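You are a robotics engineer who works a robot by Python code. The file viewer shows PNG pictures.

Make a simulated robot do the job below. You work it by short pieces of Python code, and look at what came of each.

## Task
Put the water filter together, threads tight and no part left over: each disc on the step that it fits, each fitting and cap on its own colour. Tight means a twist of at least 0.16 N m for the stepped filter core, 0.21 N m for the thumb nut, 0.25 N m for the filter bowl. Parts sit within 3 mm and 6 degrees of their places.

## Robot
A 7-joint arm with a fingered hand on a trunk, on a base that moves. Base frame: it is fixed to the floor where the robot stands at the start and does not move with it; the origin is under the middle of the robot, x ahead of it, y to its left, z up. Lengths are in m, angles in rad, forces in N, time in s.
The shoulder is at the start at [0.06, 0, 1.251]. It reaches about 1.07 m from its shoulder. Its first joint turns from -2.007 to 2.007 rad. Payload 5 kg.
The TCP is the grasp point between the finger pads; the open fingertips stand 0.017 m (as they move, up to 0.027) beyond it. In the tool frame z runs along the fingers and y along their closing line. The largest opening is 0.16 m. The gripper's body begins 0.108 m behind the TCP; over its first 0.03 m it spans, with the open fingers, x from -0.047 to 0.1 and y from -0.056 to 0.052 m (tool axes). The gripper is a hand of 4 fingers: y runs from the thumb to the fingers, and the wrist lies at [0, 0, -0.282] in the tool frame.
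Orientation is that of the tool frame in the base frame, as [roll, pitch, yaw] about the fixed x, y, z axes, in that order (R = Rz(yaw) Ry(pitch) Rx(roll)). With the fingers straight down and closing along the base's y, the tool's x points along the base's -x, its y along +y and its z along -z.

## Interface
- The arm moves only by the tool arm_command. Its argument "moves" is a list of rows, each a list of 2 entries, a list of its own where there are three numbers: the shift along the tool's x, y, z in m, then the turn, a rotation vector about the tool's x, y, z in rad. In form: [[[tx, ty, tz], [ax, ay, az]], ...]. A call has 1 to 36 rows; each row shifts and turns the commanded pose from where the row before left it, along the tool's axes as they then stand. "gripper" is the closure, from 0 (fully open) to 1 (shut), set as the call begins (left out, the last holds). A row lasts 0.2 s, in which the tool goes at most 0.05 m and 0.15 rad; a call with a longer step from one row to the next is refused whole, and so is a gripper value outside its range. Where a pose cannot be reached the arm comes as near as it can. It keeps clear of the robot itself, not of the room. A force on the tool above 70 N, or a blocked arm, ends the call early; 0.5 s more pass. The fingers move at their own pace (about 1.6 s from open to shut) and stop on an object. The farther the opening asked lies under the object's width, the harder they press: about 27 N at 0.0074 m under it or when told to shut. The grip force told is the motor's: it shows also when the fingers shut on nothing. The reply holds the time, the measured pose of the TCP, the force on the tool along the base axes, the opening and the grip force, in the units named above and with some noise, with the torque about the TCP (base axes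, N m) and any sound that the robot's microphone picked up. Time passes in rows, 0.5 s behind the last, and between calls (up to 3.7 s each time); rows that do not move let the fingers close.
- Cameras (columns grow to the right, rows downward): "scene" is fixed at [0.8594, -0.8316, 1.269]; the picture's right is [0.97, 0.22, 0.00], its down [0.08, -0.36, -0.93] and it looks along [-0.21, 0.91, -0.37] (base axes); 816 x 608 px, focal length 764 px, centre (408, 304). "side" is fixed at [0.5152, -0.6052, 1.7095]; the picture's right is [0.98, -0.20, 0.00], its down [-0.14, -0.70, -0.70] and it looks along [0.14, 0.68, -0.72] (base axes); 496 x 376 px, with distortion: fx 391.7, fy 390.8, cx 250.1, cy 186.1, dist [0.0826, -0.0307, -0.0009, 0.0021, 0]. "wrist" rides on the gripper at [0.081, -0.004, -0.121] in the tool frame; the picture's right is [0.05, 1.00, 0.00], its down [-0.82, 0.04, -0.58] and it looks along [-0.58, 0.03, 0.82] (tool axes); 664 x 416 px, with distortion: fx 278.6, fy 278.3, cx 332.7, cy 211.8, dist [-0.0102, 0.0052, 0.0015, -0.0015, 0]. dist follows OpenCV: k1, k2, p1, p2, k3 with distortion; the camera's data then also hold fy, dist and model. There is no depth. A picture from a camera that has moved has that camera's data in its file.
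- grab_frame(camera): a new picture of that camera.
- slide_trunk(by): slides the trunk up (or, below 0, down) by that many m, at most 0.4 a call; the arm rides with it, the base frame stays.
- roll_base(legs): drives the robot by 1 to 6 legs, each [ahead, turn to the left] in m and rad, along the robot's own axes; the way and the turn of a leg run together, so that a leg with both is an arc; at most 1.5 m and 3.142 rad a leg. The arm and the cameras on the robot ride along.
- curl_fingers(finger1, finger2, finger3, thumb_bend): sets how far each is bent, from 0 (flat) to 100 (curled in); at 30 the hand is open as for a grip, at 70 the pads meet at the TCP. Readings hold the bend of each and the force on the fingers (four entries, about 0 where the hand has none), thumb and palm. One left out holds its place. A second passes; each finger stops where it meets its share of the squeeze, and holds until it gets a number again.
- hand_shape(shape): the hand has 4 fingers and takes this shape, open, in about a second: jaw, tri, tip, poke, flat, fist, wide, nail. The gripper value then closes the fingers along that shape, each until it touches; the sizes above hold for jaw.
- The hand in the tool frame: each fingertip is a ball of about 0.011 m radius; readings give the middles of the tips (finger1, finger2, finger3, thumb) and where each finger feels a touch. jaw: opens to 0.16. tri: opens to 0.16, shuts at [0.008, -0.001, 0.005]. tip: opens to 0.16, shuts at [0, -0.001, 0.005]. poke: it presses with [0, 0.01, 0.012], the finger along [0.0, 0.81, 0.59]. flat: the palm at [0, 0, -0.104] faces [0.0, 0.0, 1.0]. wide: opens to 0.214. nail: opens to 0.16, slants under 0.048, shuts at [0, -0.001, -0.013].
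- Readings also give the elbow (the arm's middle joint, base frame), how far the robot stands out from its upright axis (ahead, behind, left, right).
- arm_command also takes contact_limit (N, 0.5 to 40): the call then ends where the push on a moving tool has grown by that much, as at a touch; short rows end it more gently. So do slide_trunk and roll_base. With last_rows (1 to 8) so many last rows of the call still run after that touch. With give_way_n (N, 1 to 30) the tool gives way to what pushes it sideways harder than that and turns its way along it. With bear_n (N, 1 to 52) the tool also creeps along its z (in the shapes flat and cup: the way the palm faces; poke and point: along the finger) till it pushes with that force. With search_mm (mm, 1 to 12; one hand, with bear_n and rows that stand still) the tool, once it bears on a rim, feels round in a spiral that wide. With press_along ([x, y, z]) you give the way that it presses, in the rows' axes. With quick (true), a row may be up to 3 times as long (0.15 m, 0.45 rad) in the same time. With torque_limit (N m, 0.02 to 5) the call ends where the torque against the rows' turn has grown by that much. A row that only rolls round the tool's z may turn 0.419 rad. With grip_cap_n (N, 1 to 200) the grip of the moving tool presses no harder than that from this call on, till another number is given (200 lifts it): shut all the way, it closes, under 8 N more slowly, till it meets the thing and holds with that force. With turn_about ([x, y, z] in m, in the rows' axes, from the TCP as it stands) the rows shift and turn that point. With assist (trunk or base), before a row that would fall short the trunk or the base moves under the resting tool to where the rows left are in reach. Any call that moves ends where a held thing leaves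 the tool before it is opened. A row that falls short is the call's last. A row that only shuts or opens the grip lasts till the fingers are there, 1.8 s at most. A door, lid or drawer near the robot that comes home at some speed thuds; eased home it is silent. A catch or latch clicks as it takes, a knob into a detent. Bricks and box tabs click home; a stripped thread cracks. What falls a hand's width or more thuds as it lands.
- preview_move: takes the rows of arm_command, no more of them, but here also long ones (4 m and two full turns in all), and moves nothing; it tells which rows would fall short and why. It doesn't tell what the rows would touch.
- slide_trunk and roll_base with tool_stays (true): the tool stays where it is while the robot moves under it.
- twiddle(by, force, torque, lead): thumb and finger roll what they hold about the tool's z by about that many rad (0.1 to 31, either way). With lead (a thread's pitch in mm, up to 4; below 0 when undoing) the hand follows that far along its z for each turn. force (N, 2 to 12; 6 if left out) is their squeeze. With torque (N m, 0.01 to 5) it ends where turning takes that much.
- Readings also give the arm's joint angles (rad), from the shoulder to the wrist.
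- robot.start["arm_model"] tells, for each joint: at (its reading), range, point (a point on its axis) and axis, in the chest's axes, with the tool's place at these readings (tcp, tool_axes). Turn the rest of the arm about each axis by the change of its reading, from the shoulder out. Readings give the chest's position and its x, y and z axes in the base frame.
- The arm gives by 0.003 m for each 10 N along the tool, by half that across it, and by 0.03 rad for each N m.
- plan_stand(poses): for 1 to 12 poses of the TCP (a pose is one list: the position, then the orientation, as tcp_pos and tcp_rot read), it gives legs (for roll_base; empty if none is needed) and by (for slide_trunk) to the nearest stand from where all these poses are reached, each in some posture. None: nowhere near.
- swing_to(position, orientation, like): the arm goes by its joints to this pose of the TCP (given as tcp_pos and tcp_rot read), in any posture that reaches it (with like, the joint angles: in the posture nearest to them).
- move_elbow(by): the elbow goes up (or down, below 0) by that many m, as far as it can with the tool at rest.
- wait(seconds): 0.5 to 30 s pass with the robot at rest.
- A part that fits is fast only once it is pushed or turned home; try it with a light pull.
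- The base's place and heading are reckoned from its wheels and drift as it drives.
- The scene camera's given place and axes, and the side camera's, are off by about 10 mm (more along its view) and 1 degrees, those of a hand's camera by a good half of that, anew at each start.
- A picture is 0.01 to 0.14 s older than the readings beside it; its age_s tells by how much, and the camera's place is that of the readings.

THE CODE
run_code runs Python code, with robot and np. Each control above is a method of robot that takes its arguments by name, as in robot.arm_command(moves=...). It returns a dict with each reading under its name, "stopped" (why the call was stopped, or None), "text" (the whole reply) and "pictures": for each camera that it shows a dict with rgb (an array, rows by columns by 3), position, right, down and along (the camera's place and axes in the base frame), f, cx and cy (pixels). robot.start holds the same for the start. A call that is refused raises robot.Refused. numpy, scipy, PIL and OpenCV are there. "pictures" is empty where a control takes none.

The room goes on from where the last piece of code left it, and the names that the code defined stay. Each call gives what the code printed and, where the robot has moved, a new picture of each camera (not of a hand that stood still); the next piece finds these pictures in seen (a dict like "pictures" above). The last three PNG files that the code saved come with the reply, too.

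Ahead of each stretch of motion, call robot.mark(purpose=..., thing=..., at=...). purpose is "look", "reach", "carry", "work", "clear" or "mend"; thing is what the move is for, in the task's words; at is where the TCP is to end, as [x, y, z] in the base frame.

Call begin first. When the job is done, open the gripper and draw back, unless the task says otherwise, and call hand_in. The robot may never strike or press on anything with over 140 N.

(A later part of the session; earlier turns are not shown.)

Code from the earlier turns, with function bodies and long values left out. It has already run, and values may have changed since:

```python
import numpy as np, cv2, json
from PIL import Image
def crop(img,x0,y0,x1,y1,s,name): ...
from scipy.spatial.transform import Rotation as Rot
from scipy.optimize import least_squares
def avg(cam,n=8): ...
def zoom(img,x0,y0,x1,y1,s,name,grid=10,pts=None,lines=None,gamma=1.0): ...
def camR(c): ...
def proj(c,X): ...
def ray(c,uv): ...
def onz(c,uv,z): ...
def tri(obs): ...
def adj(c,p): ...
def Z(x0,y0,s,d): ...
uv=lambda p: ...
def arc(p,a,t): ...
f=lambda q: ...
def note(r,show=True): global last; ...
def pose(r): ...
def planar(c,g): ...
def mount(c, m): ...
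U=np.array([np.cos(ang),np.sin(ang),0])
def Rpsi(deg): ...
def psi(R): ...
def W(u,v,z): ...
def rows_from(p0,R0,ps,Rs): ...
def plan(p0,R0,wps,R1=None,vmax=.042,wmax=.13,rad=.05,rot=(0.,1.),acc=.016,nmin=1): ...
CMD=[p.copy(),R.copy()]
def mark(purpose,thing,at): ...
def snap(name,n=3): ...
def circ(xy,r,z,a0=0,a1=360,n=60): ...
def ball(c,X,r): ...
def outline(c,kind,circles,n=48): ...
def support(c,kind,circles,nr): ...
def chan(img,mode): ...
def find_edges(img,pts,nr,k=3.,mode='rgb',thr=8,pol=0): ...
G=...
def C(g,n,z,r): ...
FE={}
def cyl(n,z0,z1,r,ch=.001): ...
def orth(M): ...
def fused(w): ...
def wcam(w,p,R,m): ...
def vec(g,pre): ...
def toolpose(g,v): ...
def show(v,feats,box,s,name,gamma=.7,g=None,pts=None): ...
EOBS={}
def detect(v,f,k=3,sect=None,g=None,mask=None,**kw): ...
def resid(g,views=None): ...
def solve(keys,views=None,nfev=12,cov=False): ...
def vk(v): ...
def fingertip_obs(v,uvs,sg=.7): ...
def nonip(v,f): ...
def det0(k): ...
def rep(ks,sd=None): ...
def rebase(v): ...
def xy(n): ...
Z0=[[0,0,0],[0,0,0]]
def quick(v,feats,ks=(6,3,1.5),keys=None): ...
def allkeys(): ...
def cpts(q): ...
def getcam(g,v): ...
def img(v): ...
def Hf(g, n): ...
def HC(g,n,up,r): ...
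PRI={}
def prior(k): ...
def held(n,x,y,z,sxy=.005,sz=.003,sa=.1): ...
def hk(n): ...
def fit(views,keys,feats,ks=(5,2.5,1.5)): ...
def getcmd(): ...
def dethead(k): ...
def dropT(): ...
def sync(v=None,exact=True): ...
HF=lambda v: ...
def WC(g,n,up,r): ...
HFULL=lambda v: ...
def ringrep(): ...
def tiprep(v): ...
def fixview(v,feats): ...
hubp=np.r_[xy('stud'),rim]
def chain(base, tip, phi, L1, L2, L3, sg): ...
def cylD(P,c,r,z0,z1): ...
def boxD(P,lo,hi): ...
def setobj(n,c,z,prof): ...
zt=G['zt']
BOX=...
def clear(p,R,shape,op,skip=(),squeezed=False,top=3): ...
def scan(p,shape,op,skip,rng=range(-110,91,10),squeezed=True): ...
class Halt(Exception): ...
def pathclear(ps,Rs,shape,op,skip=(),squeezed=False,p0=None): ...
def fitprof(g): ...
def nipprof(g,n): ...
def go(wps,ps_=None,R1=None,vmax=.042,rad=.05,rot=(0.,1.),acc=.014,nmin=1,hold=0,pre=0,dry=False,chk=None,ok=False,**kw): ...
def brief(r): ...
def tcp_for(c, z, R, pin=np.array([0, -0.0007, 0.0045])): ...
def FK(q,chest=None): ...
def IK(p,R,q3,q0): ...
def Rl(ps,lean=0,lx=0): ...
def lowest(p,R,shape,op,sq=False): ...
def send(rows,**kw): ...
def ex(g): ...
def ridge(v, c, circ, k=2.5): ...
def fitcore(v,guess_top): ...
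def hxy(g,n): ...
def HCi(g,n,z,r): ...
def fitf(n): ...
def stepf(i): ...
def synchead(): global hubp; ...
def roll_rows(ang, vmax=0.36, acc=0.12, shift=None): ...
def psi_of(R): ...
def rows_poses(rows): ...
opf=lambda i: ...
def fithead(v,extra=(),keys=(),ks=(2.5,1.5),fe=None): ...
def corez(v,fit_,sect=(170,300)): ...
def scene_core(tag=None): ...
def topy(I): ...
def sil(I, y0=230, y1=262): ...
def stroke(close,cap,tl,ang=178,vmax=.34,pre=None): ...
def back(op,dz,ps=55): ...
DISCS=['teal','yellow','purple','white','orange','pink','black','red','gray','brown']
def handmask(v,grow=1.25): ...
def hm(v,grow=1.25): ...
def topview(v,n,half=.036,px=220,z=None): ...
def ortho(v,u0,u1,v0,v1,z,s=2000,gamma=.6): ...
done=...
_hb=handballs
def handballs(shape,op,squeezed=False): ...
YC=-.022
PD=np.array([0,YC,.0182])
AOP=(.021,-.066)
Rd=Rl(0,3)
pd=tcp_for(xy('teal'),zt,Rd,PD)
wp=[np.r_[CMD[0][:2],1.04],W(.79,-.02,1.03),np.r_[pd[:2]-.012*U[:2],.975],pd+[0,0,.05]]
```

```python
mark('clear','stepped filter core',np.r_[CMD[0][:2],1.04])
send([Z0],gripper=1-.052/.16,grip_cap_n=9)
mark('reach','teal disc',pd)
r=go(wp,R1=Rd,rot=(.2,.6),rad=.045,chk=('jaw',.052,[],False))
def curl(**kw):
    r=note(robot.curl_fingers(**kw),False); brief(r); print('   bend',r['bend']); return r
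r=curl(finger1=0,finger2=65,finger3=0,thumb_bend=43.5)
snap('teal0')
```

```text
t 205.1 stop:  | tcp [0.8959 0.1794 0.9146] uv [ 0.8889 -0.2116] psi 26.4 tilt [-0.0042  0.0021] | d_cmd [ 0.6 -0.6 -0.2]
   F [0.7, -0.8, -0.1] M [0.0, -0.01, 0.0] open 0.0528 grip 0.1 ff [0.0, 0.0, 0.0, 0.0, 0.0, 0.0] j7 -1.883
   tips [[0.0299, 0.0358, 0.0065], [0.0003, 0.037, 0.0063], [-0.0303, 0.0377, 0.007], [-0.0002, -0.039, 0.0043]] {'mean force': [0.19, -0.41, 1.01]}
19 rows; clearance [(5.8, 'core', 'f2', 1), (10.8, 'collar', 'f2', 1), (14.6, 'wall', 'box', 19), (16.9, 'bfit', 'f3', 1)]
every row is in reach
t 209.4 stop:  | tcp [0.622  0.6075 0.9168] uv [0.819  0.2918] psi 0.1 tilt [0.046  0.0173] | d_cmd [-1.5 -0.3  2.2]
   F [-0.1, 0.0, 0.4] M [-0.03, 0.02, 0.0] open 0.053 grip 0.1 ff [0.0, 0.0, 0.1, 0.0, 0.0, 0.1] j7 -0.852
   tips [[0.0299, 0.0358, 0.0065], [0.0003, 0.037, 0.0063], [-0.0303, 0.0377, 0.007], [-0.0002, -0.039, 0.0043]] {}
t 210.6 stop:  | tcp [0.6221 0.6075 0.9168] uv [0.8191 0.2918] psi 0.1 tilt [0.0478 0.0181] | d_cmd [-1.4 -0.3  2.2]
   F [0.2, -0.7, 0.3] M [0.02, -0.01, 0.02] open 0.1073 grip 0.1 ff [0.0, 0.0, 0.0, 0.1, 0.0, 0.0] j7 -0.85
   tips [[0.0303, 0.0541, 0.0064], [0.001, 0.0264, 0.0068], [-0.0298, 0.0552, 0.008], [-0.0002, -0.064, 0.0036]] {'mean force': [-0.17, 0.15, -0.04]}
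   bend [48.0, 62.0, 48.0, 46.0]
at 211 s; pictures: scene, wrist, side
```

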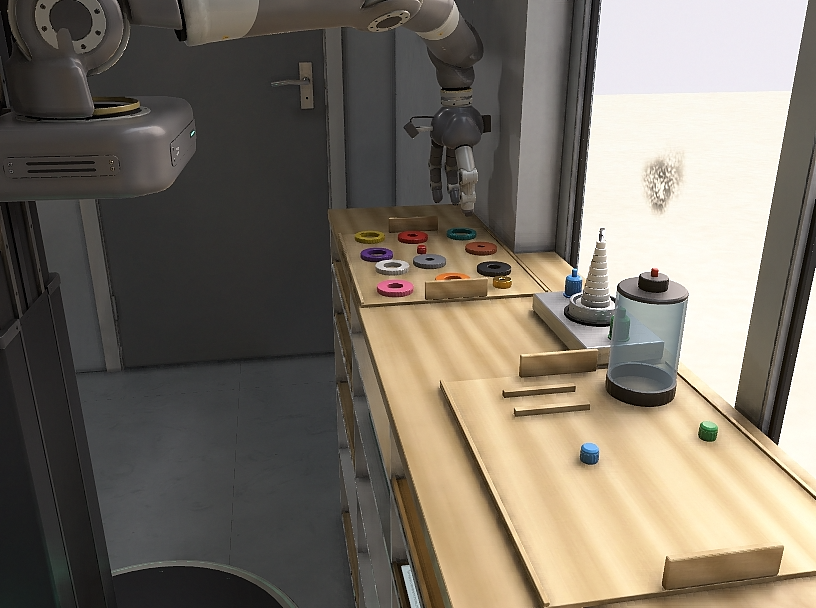

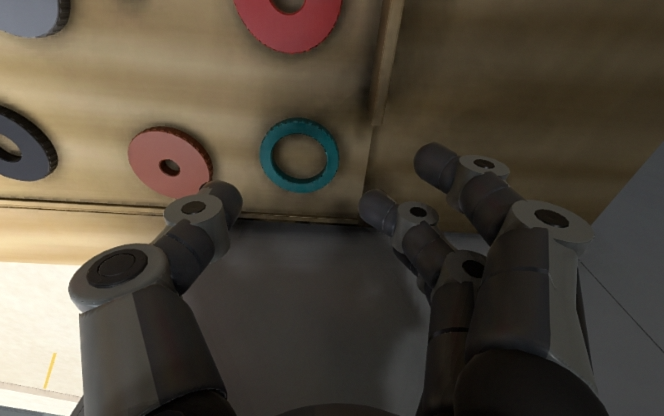

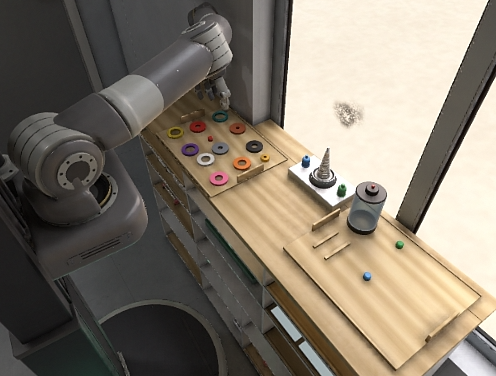

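```python
def discf(n): return lambda g:[C(g,n,g['zt'],g['disc_r']),C(g,n,g['zt']+g['disc_h']-.0005,g['disc_r']),C(g,n,g['zt']+g['disc_h'],g['disc_r']-.0005)]
for i,n in enumerate(DISCS):
    G[n+'_hr']=.0205-.0015*i; PRI[n+'_hr']=(G[n+'_hr'],.003)
    FE[n]=('hull',discf(n),{'mode':'chroma' if n not in('black','white','gray') else 'rgb','thr':4})
    FE[n+'_h']=('hole',(lambda n:lambda g:[C(g,n,g['zt'],g[n+'_hr']),C(g,n,g['zt']+g['disc_h'],g[n+'_hr'])])(n),{'mode':'chroma' if n not in('black','white','gray') else 'rgb','thr':4})
    for k in('_x','_y'): PRI[n+k]=(G[n+k],.004)
v='teal0'; m=hm(v,1.05)
fs=[(v,'teal'),(v,'teal_h'),(v,'brown',None,dict(mask=m)),(v,'brown_h'),(v,'red',None),(v,'black',None,dict(mask=m))]
ks=vk(v)+[n+k for n in('teal','brown','red','black') for k in('_x','_y')]+['teal_hr','brown_hr']
old={k:G.get(k,0) for k in ks}
o=fit([v],ks,fs,ks=(6,3,1.5)); o=fit([v],ks+['disc_h'],fs,ks=(1.5,)); print(o[:2],{k:(round((G[k]-old.get(k,0))*1e3,2),round(o[2][k]*1e3,2)) for k in o[2]})
p,R=toolpose(G,v); print('tool-CMD',(p-CMD[0])*1e3,Rot.from_matrix(CMD[1].T@R).as_rotvec(),uv(np.r_[xy('teal'),0]))
show(v,['teal','teal_h','brown','brown_h','red','black'],(100,0,420,240),4,'a.png')
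```

```text
(np.float64(17.35300087477476), 215) {'teal0:0': (np.float64(0.1), np.float64(0.58)), 'teal0:1': (np.float64(0.12), np.float64(0.57)), 'teal0:2': (np.float64(-0.44), np.float64(0.45)), 'teal0:3': (np.float64(0.76), np.float64(1.43)), 'teal0:4': (np.float64(-0.11), np.float64(1.44)), 'teal0:5': (np.float64(0.07), np.float64(1.49)), 'teal_x': (np.float64(-1.28), np.float64(0.61)), 'teal_y': (np.float64(-2.03), np.float64(0.59)), 'brown_x': (np.float64(-1.25), np.float64(0.67)), 'brown_y': (np.float64(-1.79), np.float64(0.61)), 'red_x': (np.float64(-0.65), np.float64(0.59)), 'red_y': (np.float64(-1.39), np.float64(0.6)), 'black_x': (np.float64(-1.37), np.float64(0.82)), 'black_y': (np.float64(-0.24), np.float64(0.74)), 'teal_hr': (np.float64(0.27), np.float64(0.11)), 'brown_hr': (np.float64(0.13), np.float64(0.14)), 'disc_h': (np.float64(8.26), np.float64(0.25))}
tool-CMD [-1.8769 -0.7143  0.5639] [ 0.0029  0.0021 -0.0019] [[0.8194 0.2682 0.    ]]
at 211 s; pictures: a.png
```

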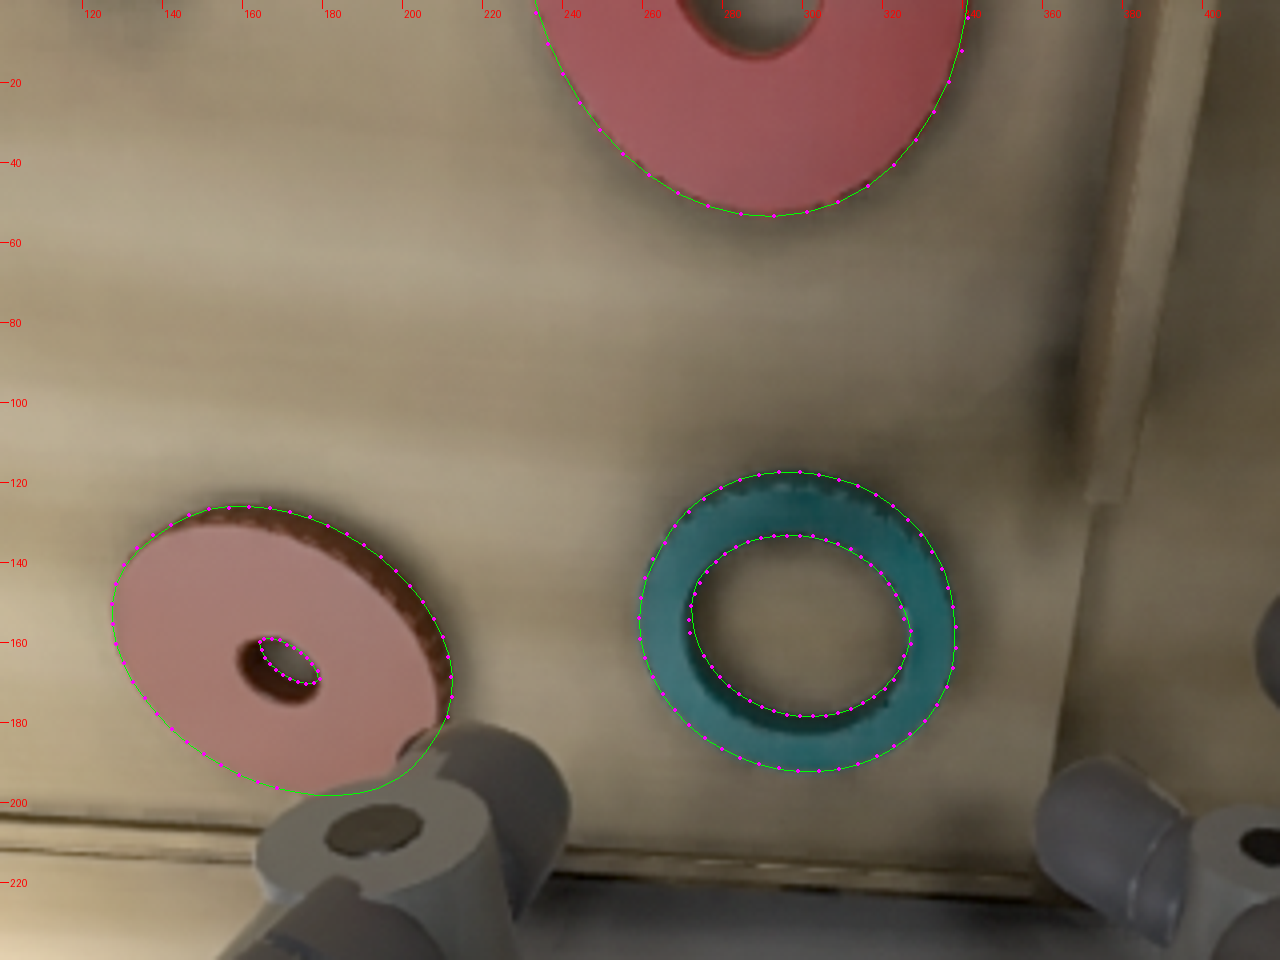

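```python
CMD[0]=p.copy(); pd=tcp_for(xy('teal'),zt,Rd,PD)
r=go([pd+[0,0,.02],pd+[0,0,.004]],vmax=.018,acc=.009,rad=.01)
snap('teal1'); v='teal1'
o=fit([v],vk(v),[(v,'teal',None,dict(mask=hm(v,1.0))),(v,'teal_h'),(v,'red')],ks=(3,1.5))
p,R=toolpose(G,v); print(o[:2],'tool-CMD',(p-CMD[0])*1e3,'disc in tool',R.T@(np.r_[xy('teal'),zt]-p)*1e3,last['bend'])
show(v,['teal','teal_h','red'],(150,100,450,280),4,'a.png')
```

```text
t 211.9 stop:  | tcp [0.6227 0.6065 0.8686] uv [0.8192 0.2906] psi 0.1 tilt [0.0478 0.0181] | d_cmd [ 0.5  0.7 -0. ]
   F [0.5, 0.0, -0.6] M [-0.01, 0.03, 0.0] open 0.1331 grip 0.3 ff [0.0, 0.1, 0.0, 0.1, 0.0, 0.0] j7 -0.834
   tips [[0.0297, 0.0757, 0.0041], [0.0006, 0.0211, 0.0055], [-0.0302, 0.0761, 0.0044], [-0.0003, -0.0681, 0.004]] {}
(np.float64(12.096760238413628), 119) tool-CMD [-0.0533  0.5447 -0.7661] disc in tool [  0.3479 -22.4431  21.4976] [37.0, 65.0, 37.0, 44.0]
at 212 s; pictures: scene, wrist, side, a.png
```

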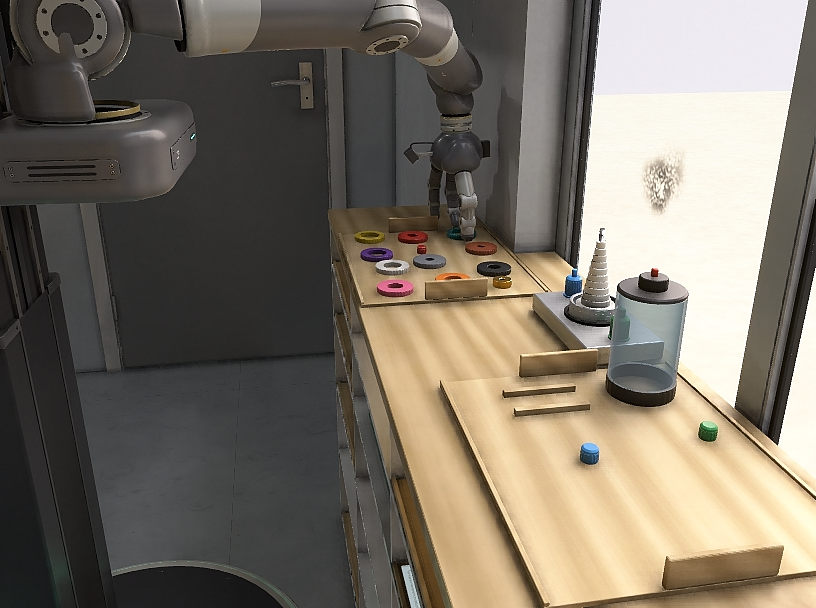

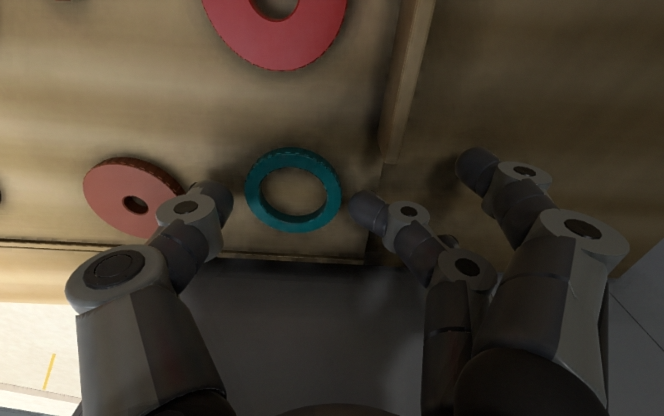

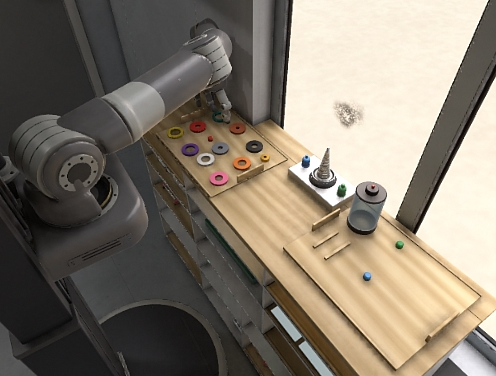

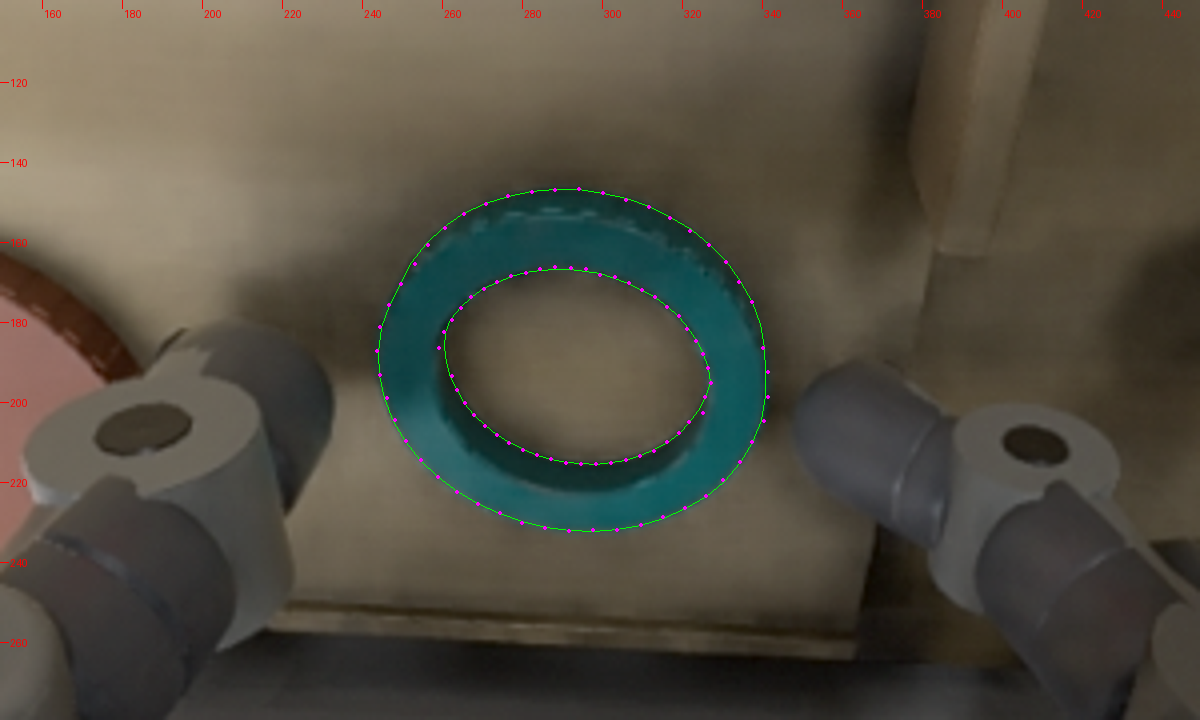

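```python
r=go([CMD[0]-[0,0,.0048]],vmax=.0016,acc=.0016,contact_limit=1.5)
snap('teal2'); v='teal2'
o=fit([v],vk(v),[(v,'teal',None,dict(mask=hm(v,1.0))),(v,'teal_h'),(v,'red')],ks=(3,1.5))
p,R=toolpose(G,v); print(o[:2],'tool-CMD',(p-CMD[0])*1e3,'disc in tool',R.T@(np.r_[xy('teal'),zt]-p)*1e3,last['bend'])
```

```text
t 213.4 stop: stopped in row 4: the force on the tool changed by as much as was asked; the commanded pos | tcp [0.6234 0.6067 0.8654] uv [0.8199 0.2905] psi 0.2 tilt [0.0451 0.0216] | d_cmd [1.2 0.9 1.6]
   F [0.3, 0.7, 2.5] M [0.09, 0.01, -0.03] open 0.1521 grip 1.6 ff [0.1, 3.2, 0.1, 0.1, 0.0, 0.1] j7 -0.833
   tips [[0.0304, 0.0961, -0.0018], [0.0003, 0.0199, 0.0074], [-0.0304, 0.0962, -0.0032], [-0.0001, -0.0668, 0.0046]] {'touch': [None, [0.0068, 0.0178, 0.0187], None, None]}
(np.float64(13.378128173435735), 118) tool-CMD [-0.8484 -0.0975 -0.4143] disc in tool [  0.7084 -22.6114  18.5146] [26.0, 65.0, 26.0, 45.0]
at 213 s; pictures: scene, wrist, side
```

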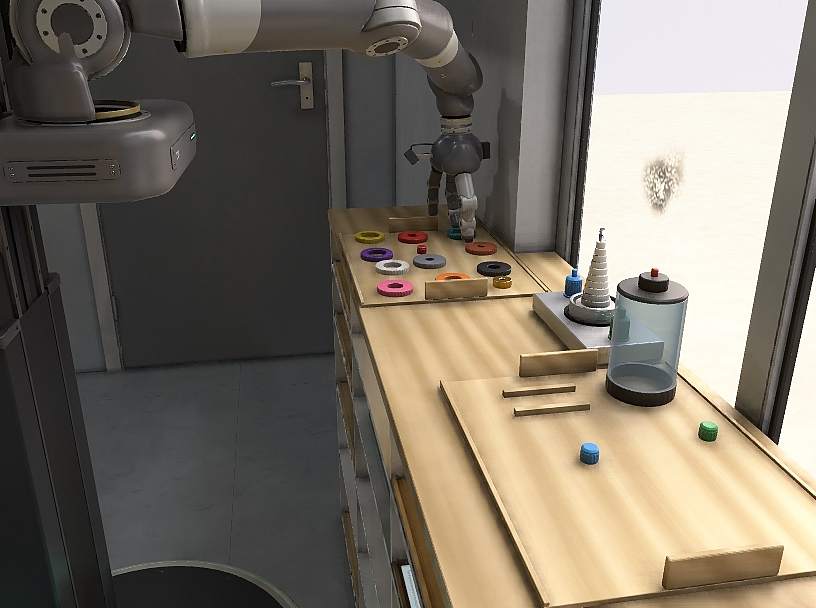

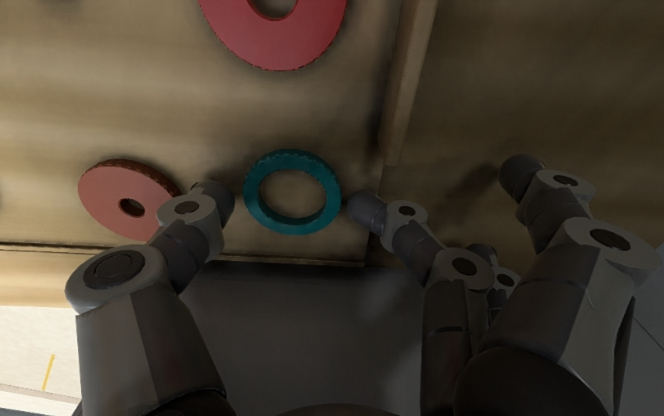

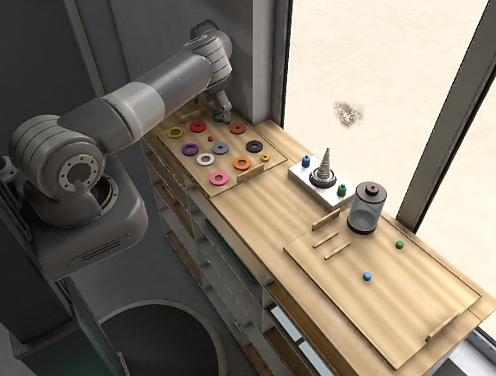

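```python
r=curl(finger2=69.5,thumb_bend=48.5)
snap('teal3',1); zoom(img('teal3'),180,120,420,260,5,'a.png',gamma=.6)
```

```text
t 214.8 stop:  | tcp [0.6235 0.6062 0.8656] uv [0.8198 0.29  ] psi 0.2 tilt [0.046  0.0196] | d_cmd [ 0.1 -0.5  0.2]
   F [-0.5, -0.6, 4.0] M [0.05, 0.05, -0.03] open 0.1467 grip 3.1 ff [0.0, 5.1, 0.1, 0.0, 1.7, 0.0] j7 -0.833
   tips [[0.0299, 0.1029, -0.0031], [0.0007, 0.0175, 0.0081], [-0.0307, 0.1015, -0.0031], [0.0002, -0.0557, 0.0044]] {'mean force': [-0.52, 0.57, 3.03], 'touch': [None, [0.0045, 0.0138, 0.0165], None, [-0.0002, -0.0463, 0.0114]]}
   bend [21.0, 66.0, 22.0, 49.0]
at 215 s; pictures: scene, wrist, side, a.png
```

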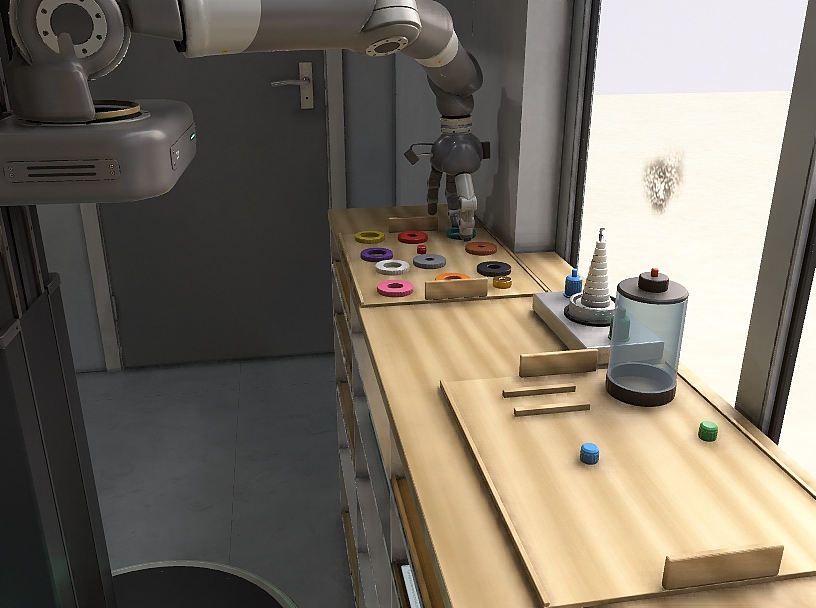

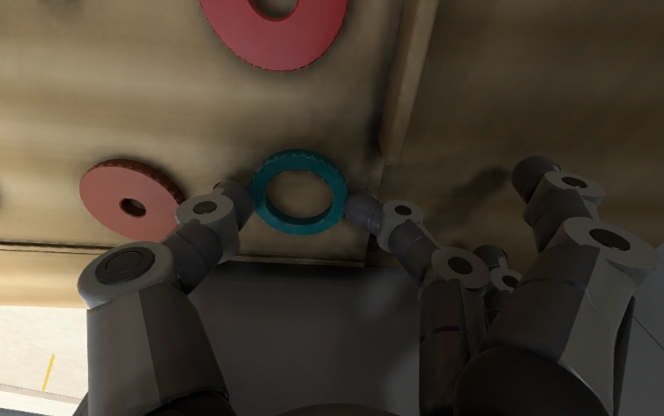

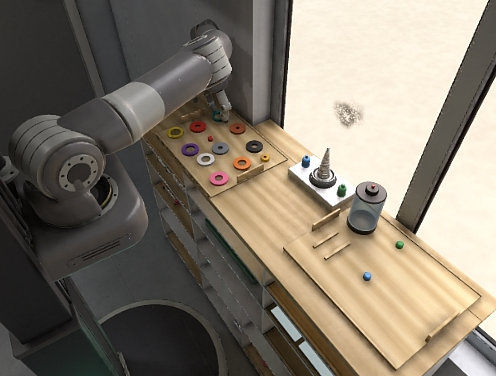

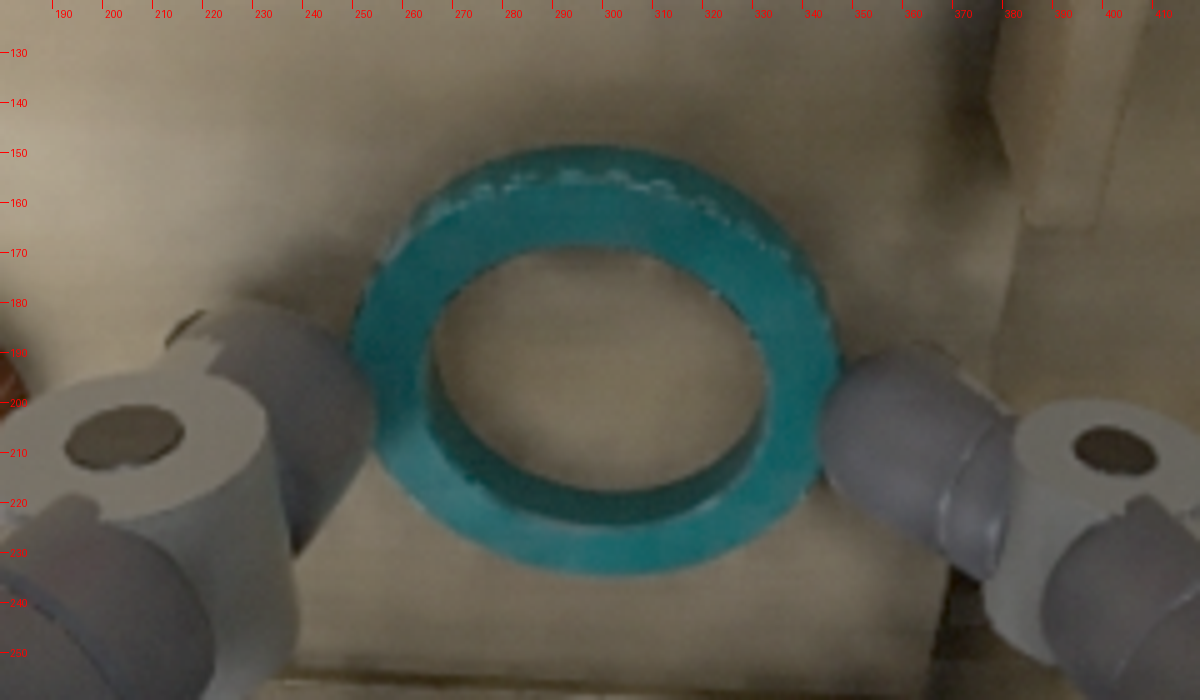

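```python
CMD[:]=getcmd()
mark('carry','teal disc',tcp_for(hubp[:2],G['zh']+.021,Rd,PD))
try: r=go([CMD[0]+[0,0,.011]],vmax=.004,acc=.002)
except Halt as e: print('halt',e)
snap('teal4',2); A=zoom(img('teal4'),180,120,420,260,4,None,gamma=.6); s_=avg('scene',4)[0]['rgb']; B=zoom(s_,430,200,500,256,10,None,gamma=.6)
I=Image.new('RGB',(1660,560)); I.paste(A,(0,0)); I.paste(B,(960,0)); I.save('a.png')
```

```text
t 216.1 stop:  | tcp [0.6244 0.6069 0.8747] uv [0.8209 0.2903] psi 0.1 tilt [0.0478 0.0181] | d_cmd [ 0.5  0.5 -1.1]
   F [-0.5, -0.8, 0.6] M [0.01, -0.03, 0.03] open 0.1546 grip 0.0 ff [0.0, 0.1, 0.0, 0.1, 0.1, 0.0] j7 -0.836
   tips [[0.0298, 0.1097, -0.0058], [0.0002, 0.0165, 0.0068], [-0.0304, 0.1087, -0.0046], [-0.0005, -0.0572, 0.0044]] {}
at 216 s; pictures: scene, wrist, side, a.png
```

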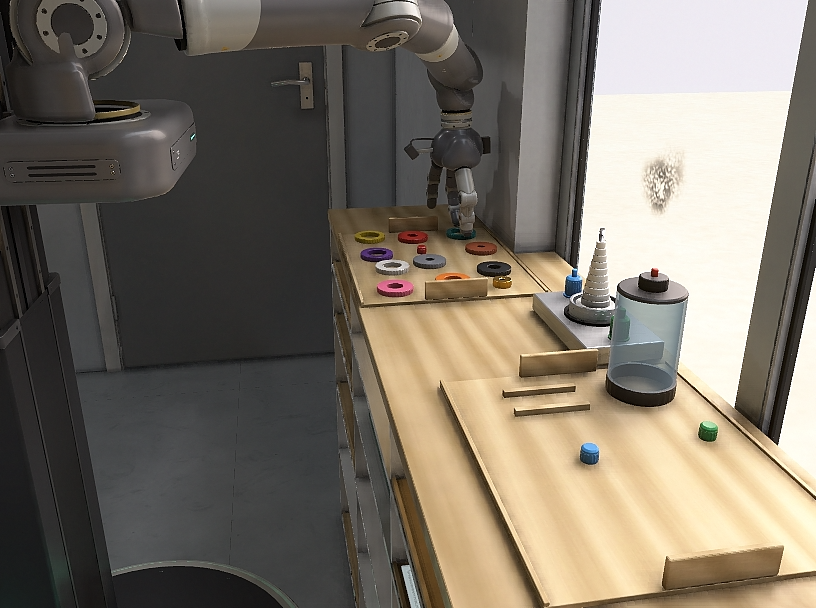

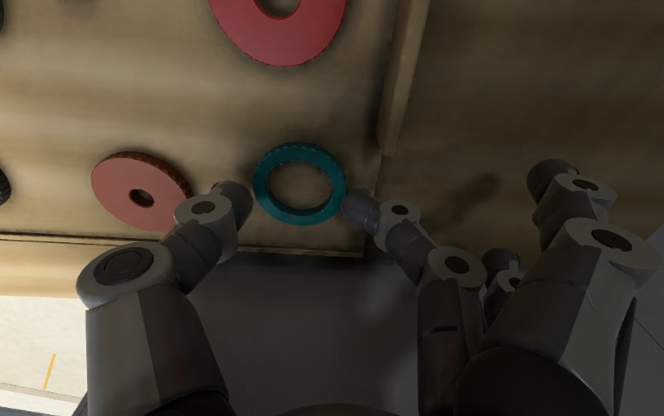

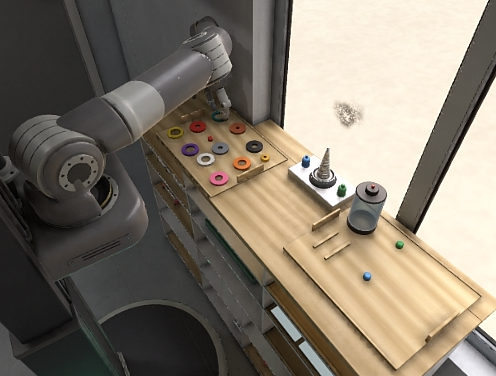

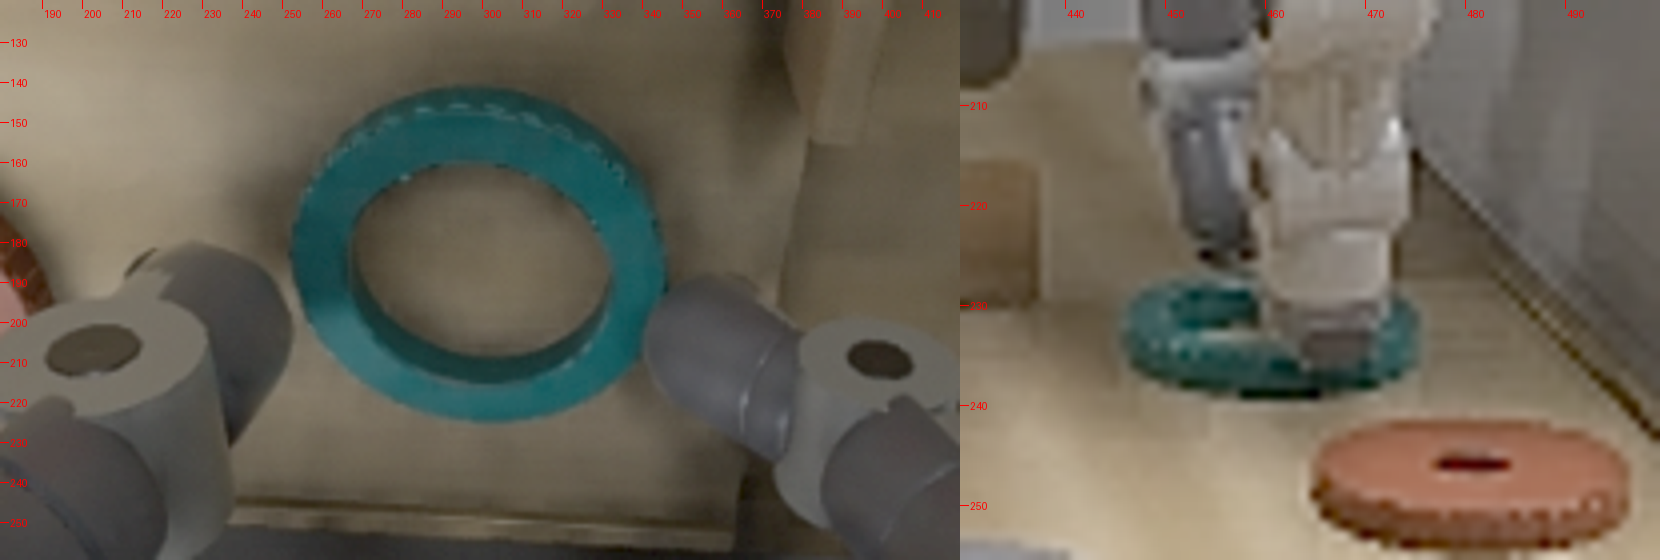

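```python
snap('teal5'); v='teal5'
o=fit([v],vk(v)+['teal_x','teal_y'],[(v,'teal',None,dict(mask=hm(v,1.0))),(v,'teal_h'),(v,'red'),(v,'brown',None,dict(mask=hm(v,1.05)))],ks=(7,3,1.5)); print(uv(np.r_[xy('teal'),0]))
for k in[k for k in EOBS if k[1].startswith('teal') and k[0]!=v]: del EOBS[k]
setobj('teal',xy('teal'),zt,[(.0289,0,.0083)])
mark('mend','teal disc',np.r_[xy('teal'),zt+.04])
r=go([np.r_[xy('teal')-.002*U[:2],zt+.043]],acc=.01,nmin=2)
r=note(robot.hand_shape(shape='nail'),False); brief(r)
r=send([Z0],gripper=1-.066/.16); print(r['bend'])
snap('teal6')
```

```text
[[0.8194 0.2714 0.    ]]
t 217.2 stop:  | tcp [0.6289 0.5867 0.8893] uv [0.8166 0.27  ] psi 0.1 tilt [0.0469 0.0199] | d_cmd [-0.2 -1.6 -0.2]
   F [0.1, -0.2, 0.0] M [0.01, 0.03, 0.04] open 0.1609 grip 0.1 ff [0.0, 0.0, 0.1, 0.0, 0.0, 0.0] j7 -0.806
   tips [[0.0304, 0.1157, -0.0088], [0.0002, 0.0165, 0.0068], [-0.0299, 0.115, -0.0078], [-0.0005, -0.0572, 0.0044]] {}
t 218.1 stop:  | tcp [0.6288 0.5868 0.889 ] uv [0.8165 0.2702] psi 0.1 tilt [0.0478 0.0181] | d_cmd [-0.3 -1.5 -0.5]
   F [-0.5, 0.3, 0.4] M [0.01, 0.0, 0.0] open 0.1594 grip 0.0 ff [0.0, 0.0, 0.0, 0.0, 0.0, 0.0] j7 -0.808
   tips [[0.0301, 0.1241, -0.0141], [0.0002, 0.0887, 0.006], [-0.0297, 0.1229, -0.0137], [-0.001, -0.089, 0.0064]] {}
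t 220.6 stop:  | tcp [0.6287 0.5868 0.8891] uv [0.8164 0.2702] psi 0.1 tilt [0.0478 0.0181] | d_cmd [-0.4 -1.5 -0.4]
   F [0.7, 1.0, 0.2] M [0.0, 0.02, 0.0] open 0.0675 grip 0.0 ff [0.0, 0.1, 0.0, 0.0, 0.0, 0.0] j7 -0.808
   tips [[0.0308, 0.1211, -0.0113], [-0.0005, 0.041, 0.0017], [-0.03, 0.1207, -0.0112], [0.001, -0.0454, 0.0025]] {'mean force': [-0.01, 0.07, 0.06]}
[4.0, 56.0, 4.0, 51.0]
at 221 s; pictures: scene, wrist, side
```

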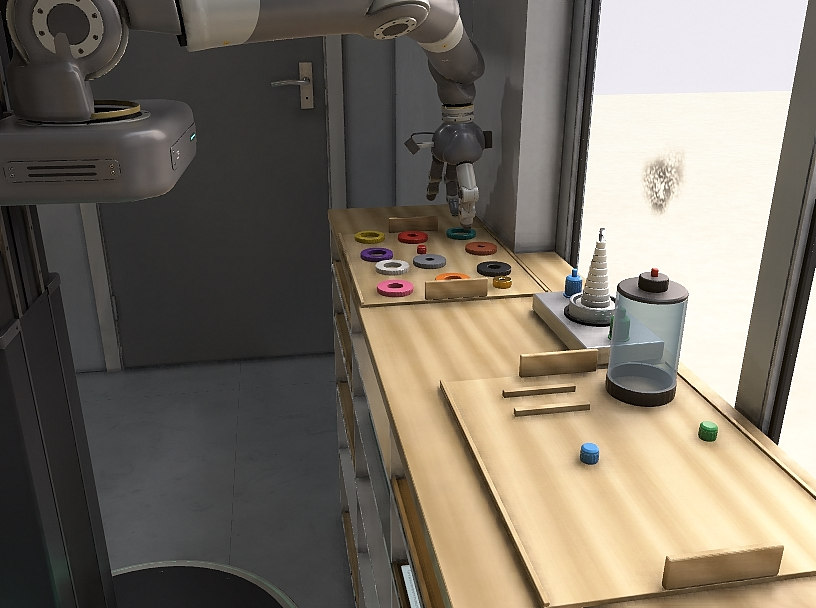

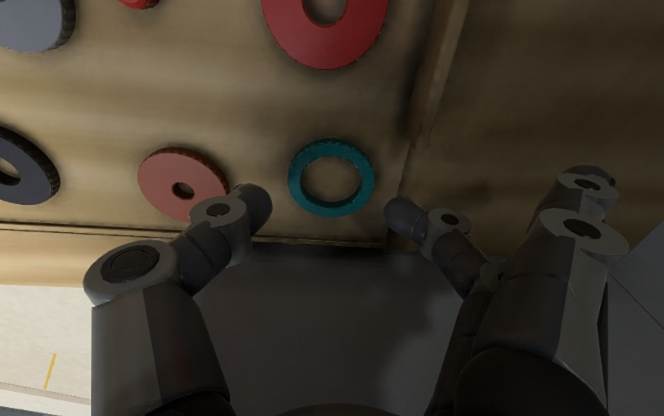

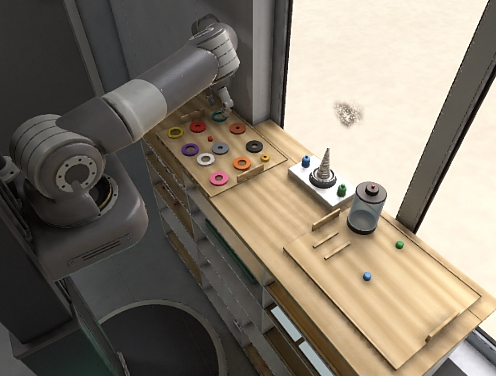

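```python
r=go([np.r_[xy('teal'),zt+.021]+[.001,.001,0]],acc=.008,nmin=3,gripper=1-.055/.16)
snap('teal7',4); v='teal7'
o=fit([v],vk(v),[(v,'teal',[(180,360)]),(v,'teal_h'),(v,'red')],ks=(4,2,1.5))
p,R=toolpose(G,v); print(o[:2],'tool-CMD',(p-CMD[0])*1e3,'disc in tool',R.T@(np.r_[xy('teal'),zt]-p)*1e3,last['bend'])
zoom(img(v),60,140,540,330,3,'a.png',gamma=.5)
A=zoom(img('teal6'),60,140,540,330,3,'b.png',gamma=.5)
```

```text
t 221.7 stop:  | tcp [0.6321 0.589  0.8673] uv [0.8205 0.2708] psi 0.0 tilt [0.0438 0.0173] | d_cmd [ 0.2 -1.1 -0.2]
   F [0.2, 0.1, 0.1] M [0.0, 0.02, -0.02] open 0.0555 grip 0.0 ff [0.0, 0.1, 0.0, 0.0, 0.1, 0.1] j7 -0.813
   tips [[0.0305, 0.1249, -0.0148], [0.0002, 0.0376, -0.0051], [-0.0304, 0.1223, -0.0116], [-0.0007, -0.0403, -0.0065]] {}
(np.float64(12.413751217874895), 96) tool-CMD [-0.9005 -0.4906 -0.7779] disc in tool [ 1.2881 -0.358  20.1845] [1.0, 59.0, 3.0, 44.0]
at 222 s; pictures: scene, wrist, side, a.png, b.png
```

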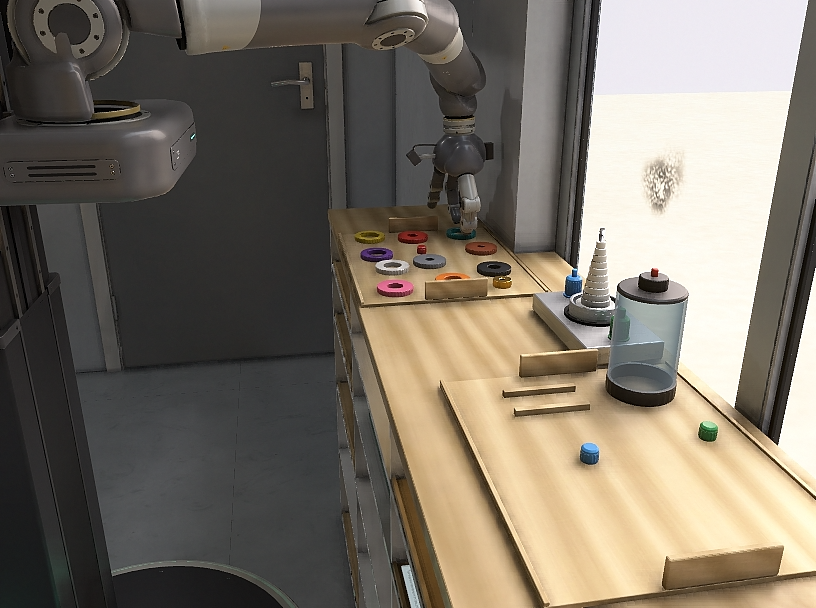

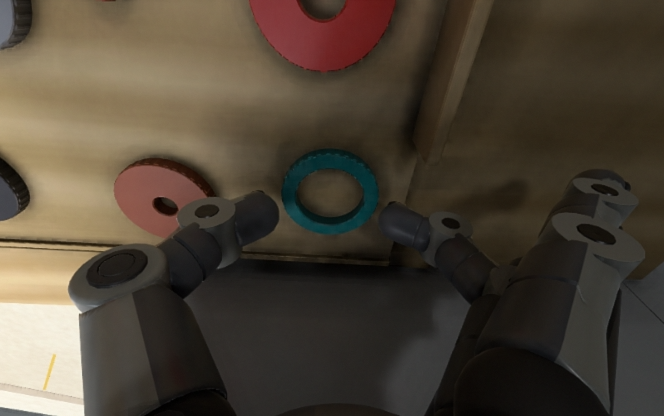

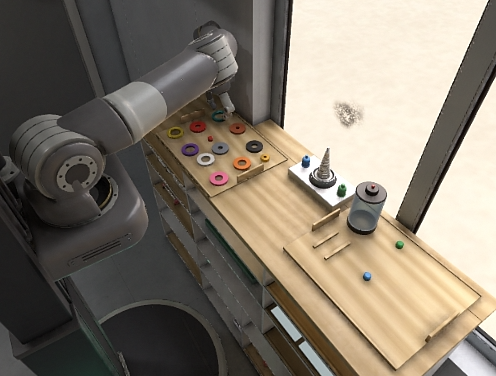

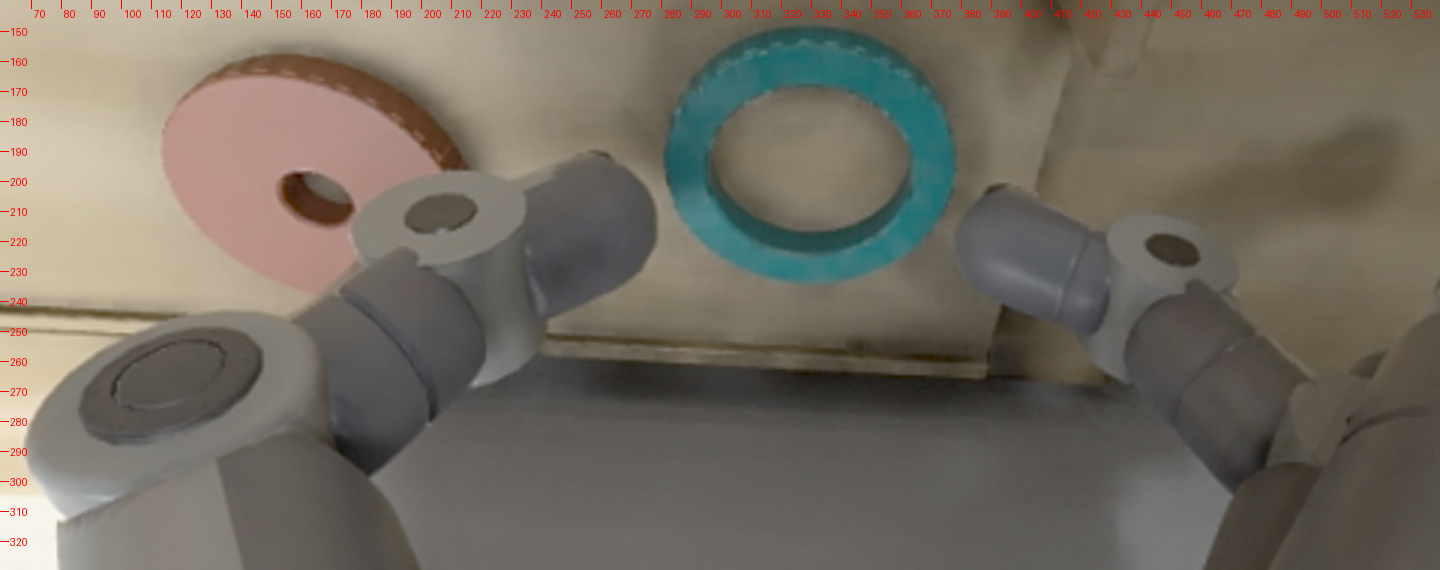

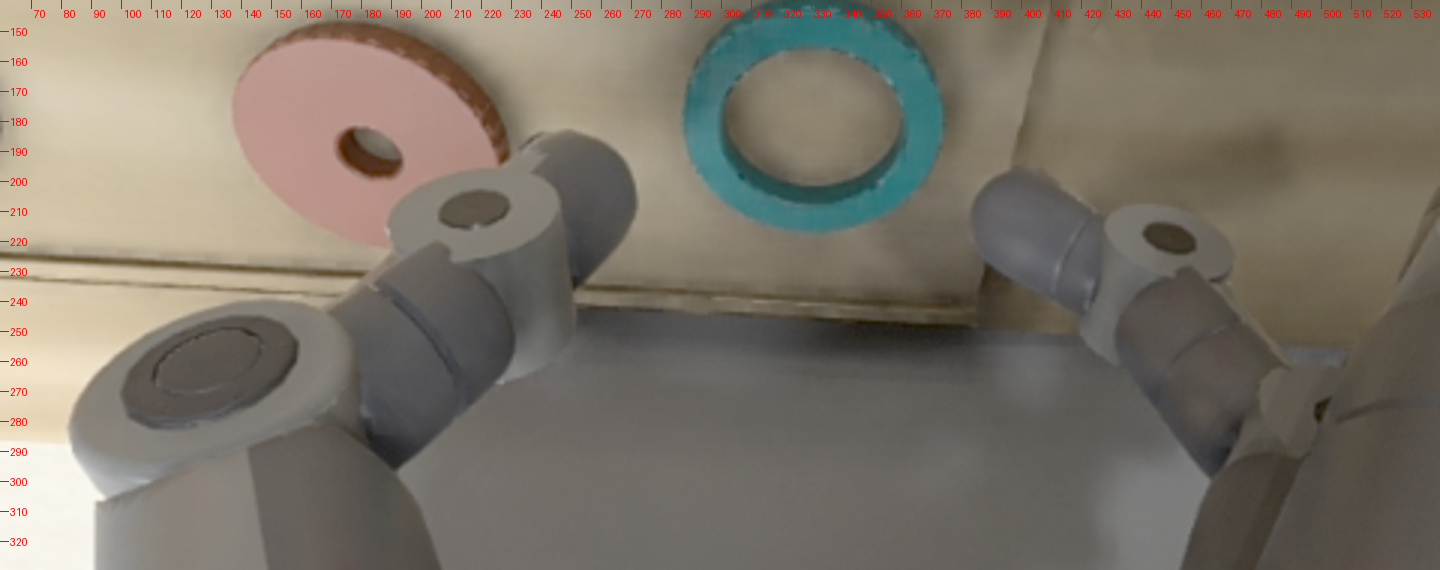

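```python
cT=getcam(G,'Tteal7'); o0=np.array(cT['position'] if isinstance(cT,dict) else cT[0])
def ray(px):
    a=np.ravel(onz(cT,np.array([px],float),0.)); d=a-o0; return d/np.linalg.norm(d)
def onx(px,x): d=ray(px); return o0+d*(x-o0[0])/d[0]
def ballfit(v,guess,sect):
    x=np.array(guess,float)
    for k in(4,2,1.5):
        def sil(x):
            c_=np.array([0,x[0],x[1]]); d=c_-o0; L=np.linalg.norm(d); d/=L; e1=np.cross(d,[1,0,0]); e1/=np.linalg.norm(e1); e2=np.cross(d,e1); r=x[2]
            ph=np.linspace(0,2*np.pi,72,endpoint=False); P=c_-d*r*r/L+r*np.sqrt(1-(r/L)**2)*(np.cos(ph)[:,None]*e1+np.sin(ph)[:,None]*e2); q=proj(cT,P); n=q-q.mean(0); return q,n/np.linalg.norm(n,axis=1)[:,None]
        q,n=sil(x); a=np.degrees(np.arctan2(n[:,1],n[:,0])); m=((a-sect[0])%360)<=sect[1]-sect[0]; e,ok=find_edges(img(v),q,n,k,'rgb',2); ok&=m
        x=least_squares(lambda y:np.r_[((sil(y)[0]-e)*n).sum(1)[ok],(y[2]-guess[2])*500],x,x_scale=1e-3,loss='soft_l1',f_scale=.4).x
    return x
for v,th,fi,tp,fp in(('teal6',(-.0454,.0025),(.041,.0017),(217.5,209),(448.7,218.5)),('teal7',(-.0403,-.0065),(.0376,-.0051),(206,210.5),(450,222.7))):
    bt=ballfit(v,(*th,.0117),(-50,60)); bf=ballfit(v,(*fi,.0093),(120,230))
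    for xt,xf in((.012,.0095),(.014,.011)):
        pt_=onx(tp,xt)[1:]; pf_=onx(fp,xf)[1:]
        print(v,'thumb',(bt*1e3).round(1),'pin',(pt_*1e3).round(1),'L',round(np.linalg.norm(pt_-bt[:2])*1e3,1),'ang',round(np.degrees(np.arctan2(bt[0]-pt_[0],bt[1]-pt_[1]))),'| finger',(bf*1e3).round(1),'pin',(pf_*1e3).round(1),'L',round(np.linalg.norm(pf_-bf[:2])*1e3,1),'ang',round(np.degrees(np.arctan2(pf_[0]-bf[0],bf[1]-pf_[1]))))
for xt in(.012,.014): print('thumb knuckle face',[(onx(q,xt)[1:]*1e3).round(1) for q in((176.5,218),(234.5,208),(207,196.3))], 'PIP',(onx((116,266),xt+.003)[1:]*1e3).round(1))
print('brown in tool',R.T@(np.r_[xy('brown'),zt]-p)*1e3)
```

```text
Traceback (most recent call last):
  File "code128", line 18, in <module>
    pt_=onx(tp,xt)[1:]; pf_=onx(fp,xf)[1:]
        ~~~^^^^^^^
  File "code128", line 5, in onx
    def onx(px,x): d=ray(px); return o0+d*(x-o0[0])/d[0]
                     ~~~^^^^
  File "code128", line 4, in ray
    a=np.ravel(onz(cT,np.array([px],float),0.)); d=a-o0; return d/np.linalg.norm(d)
               ~~~^^^^^^^^^^^^^^^^^^^^^^^^^^^^
  File "code4", line 18, in onz
    v=ray(c,uv); return c['position']+v*((z-c['position'][2])/v[:,2])[:,None]
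TypeError: ray() takes 1 positional argument but 2 were given
at 222 s; pictures: none, as the robot has not moved
```

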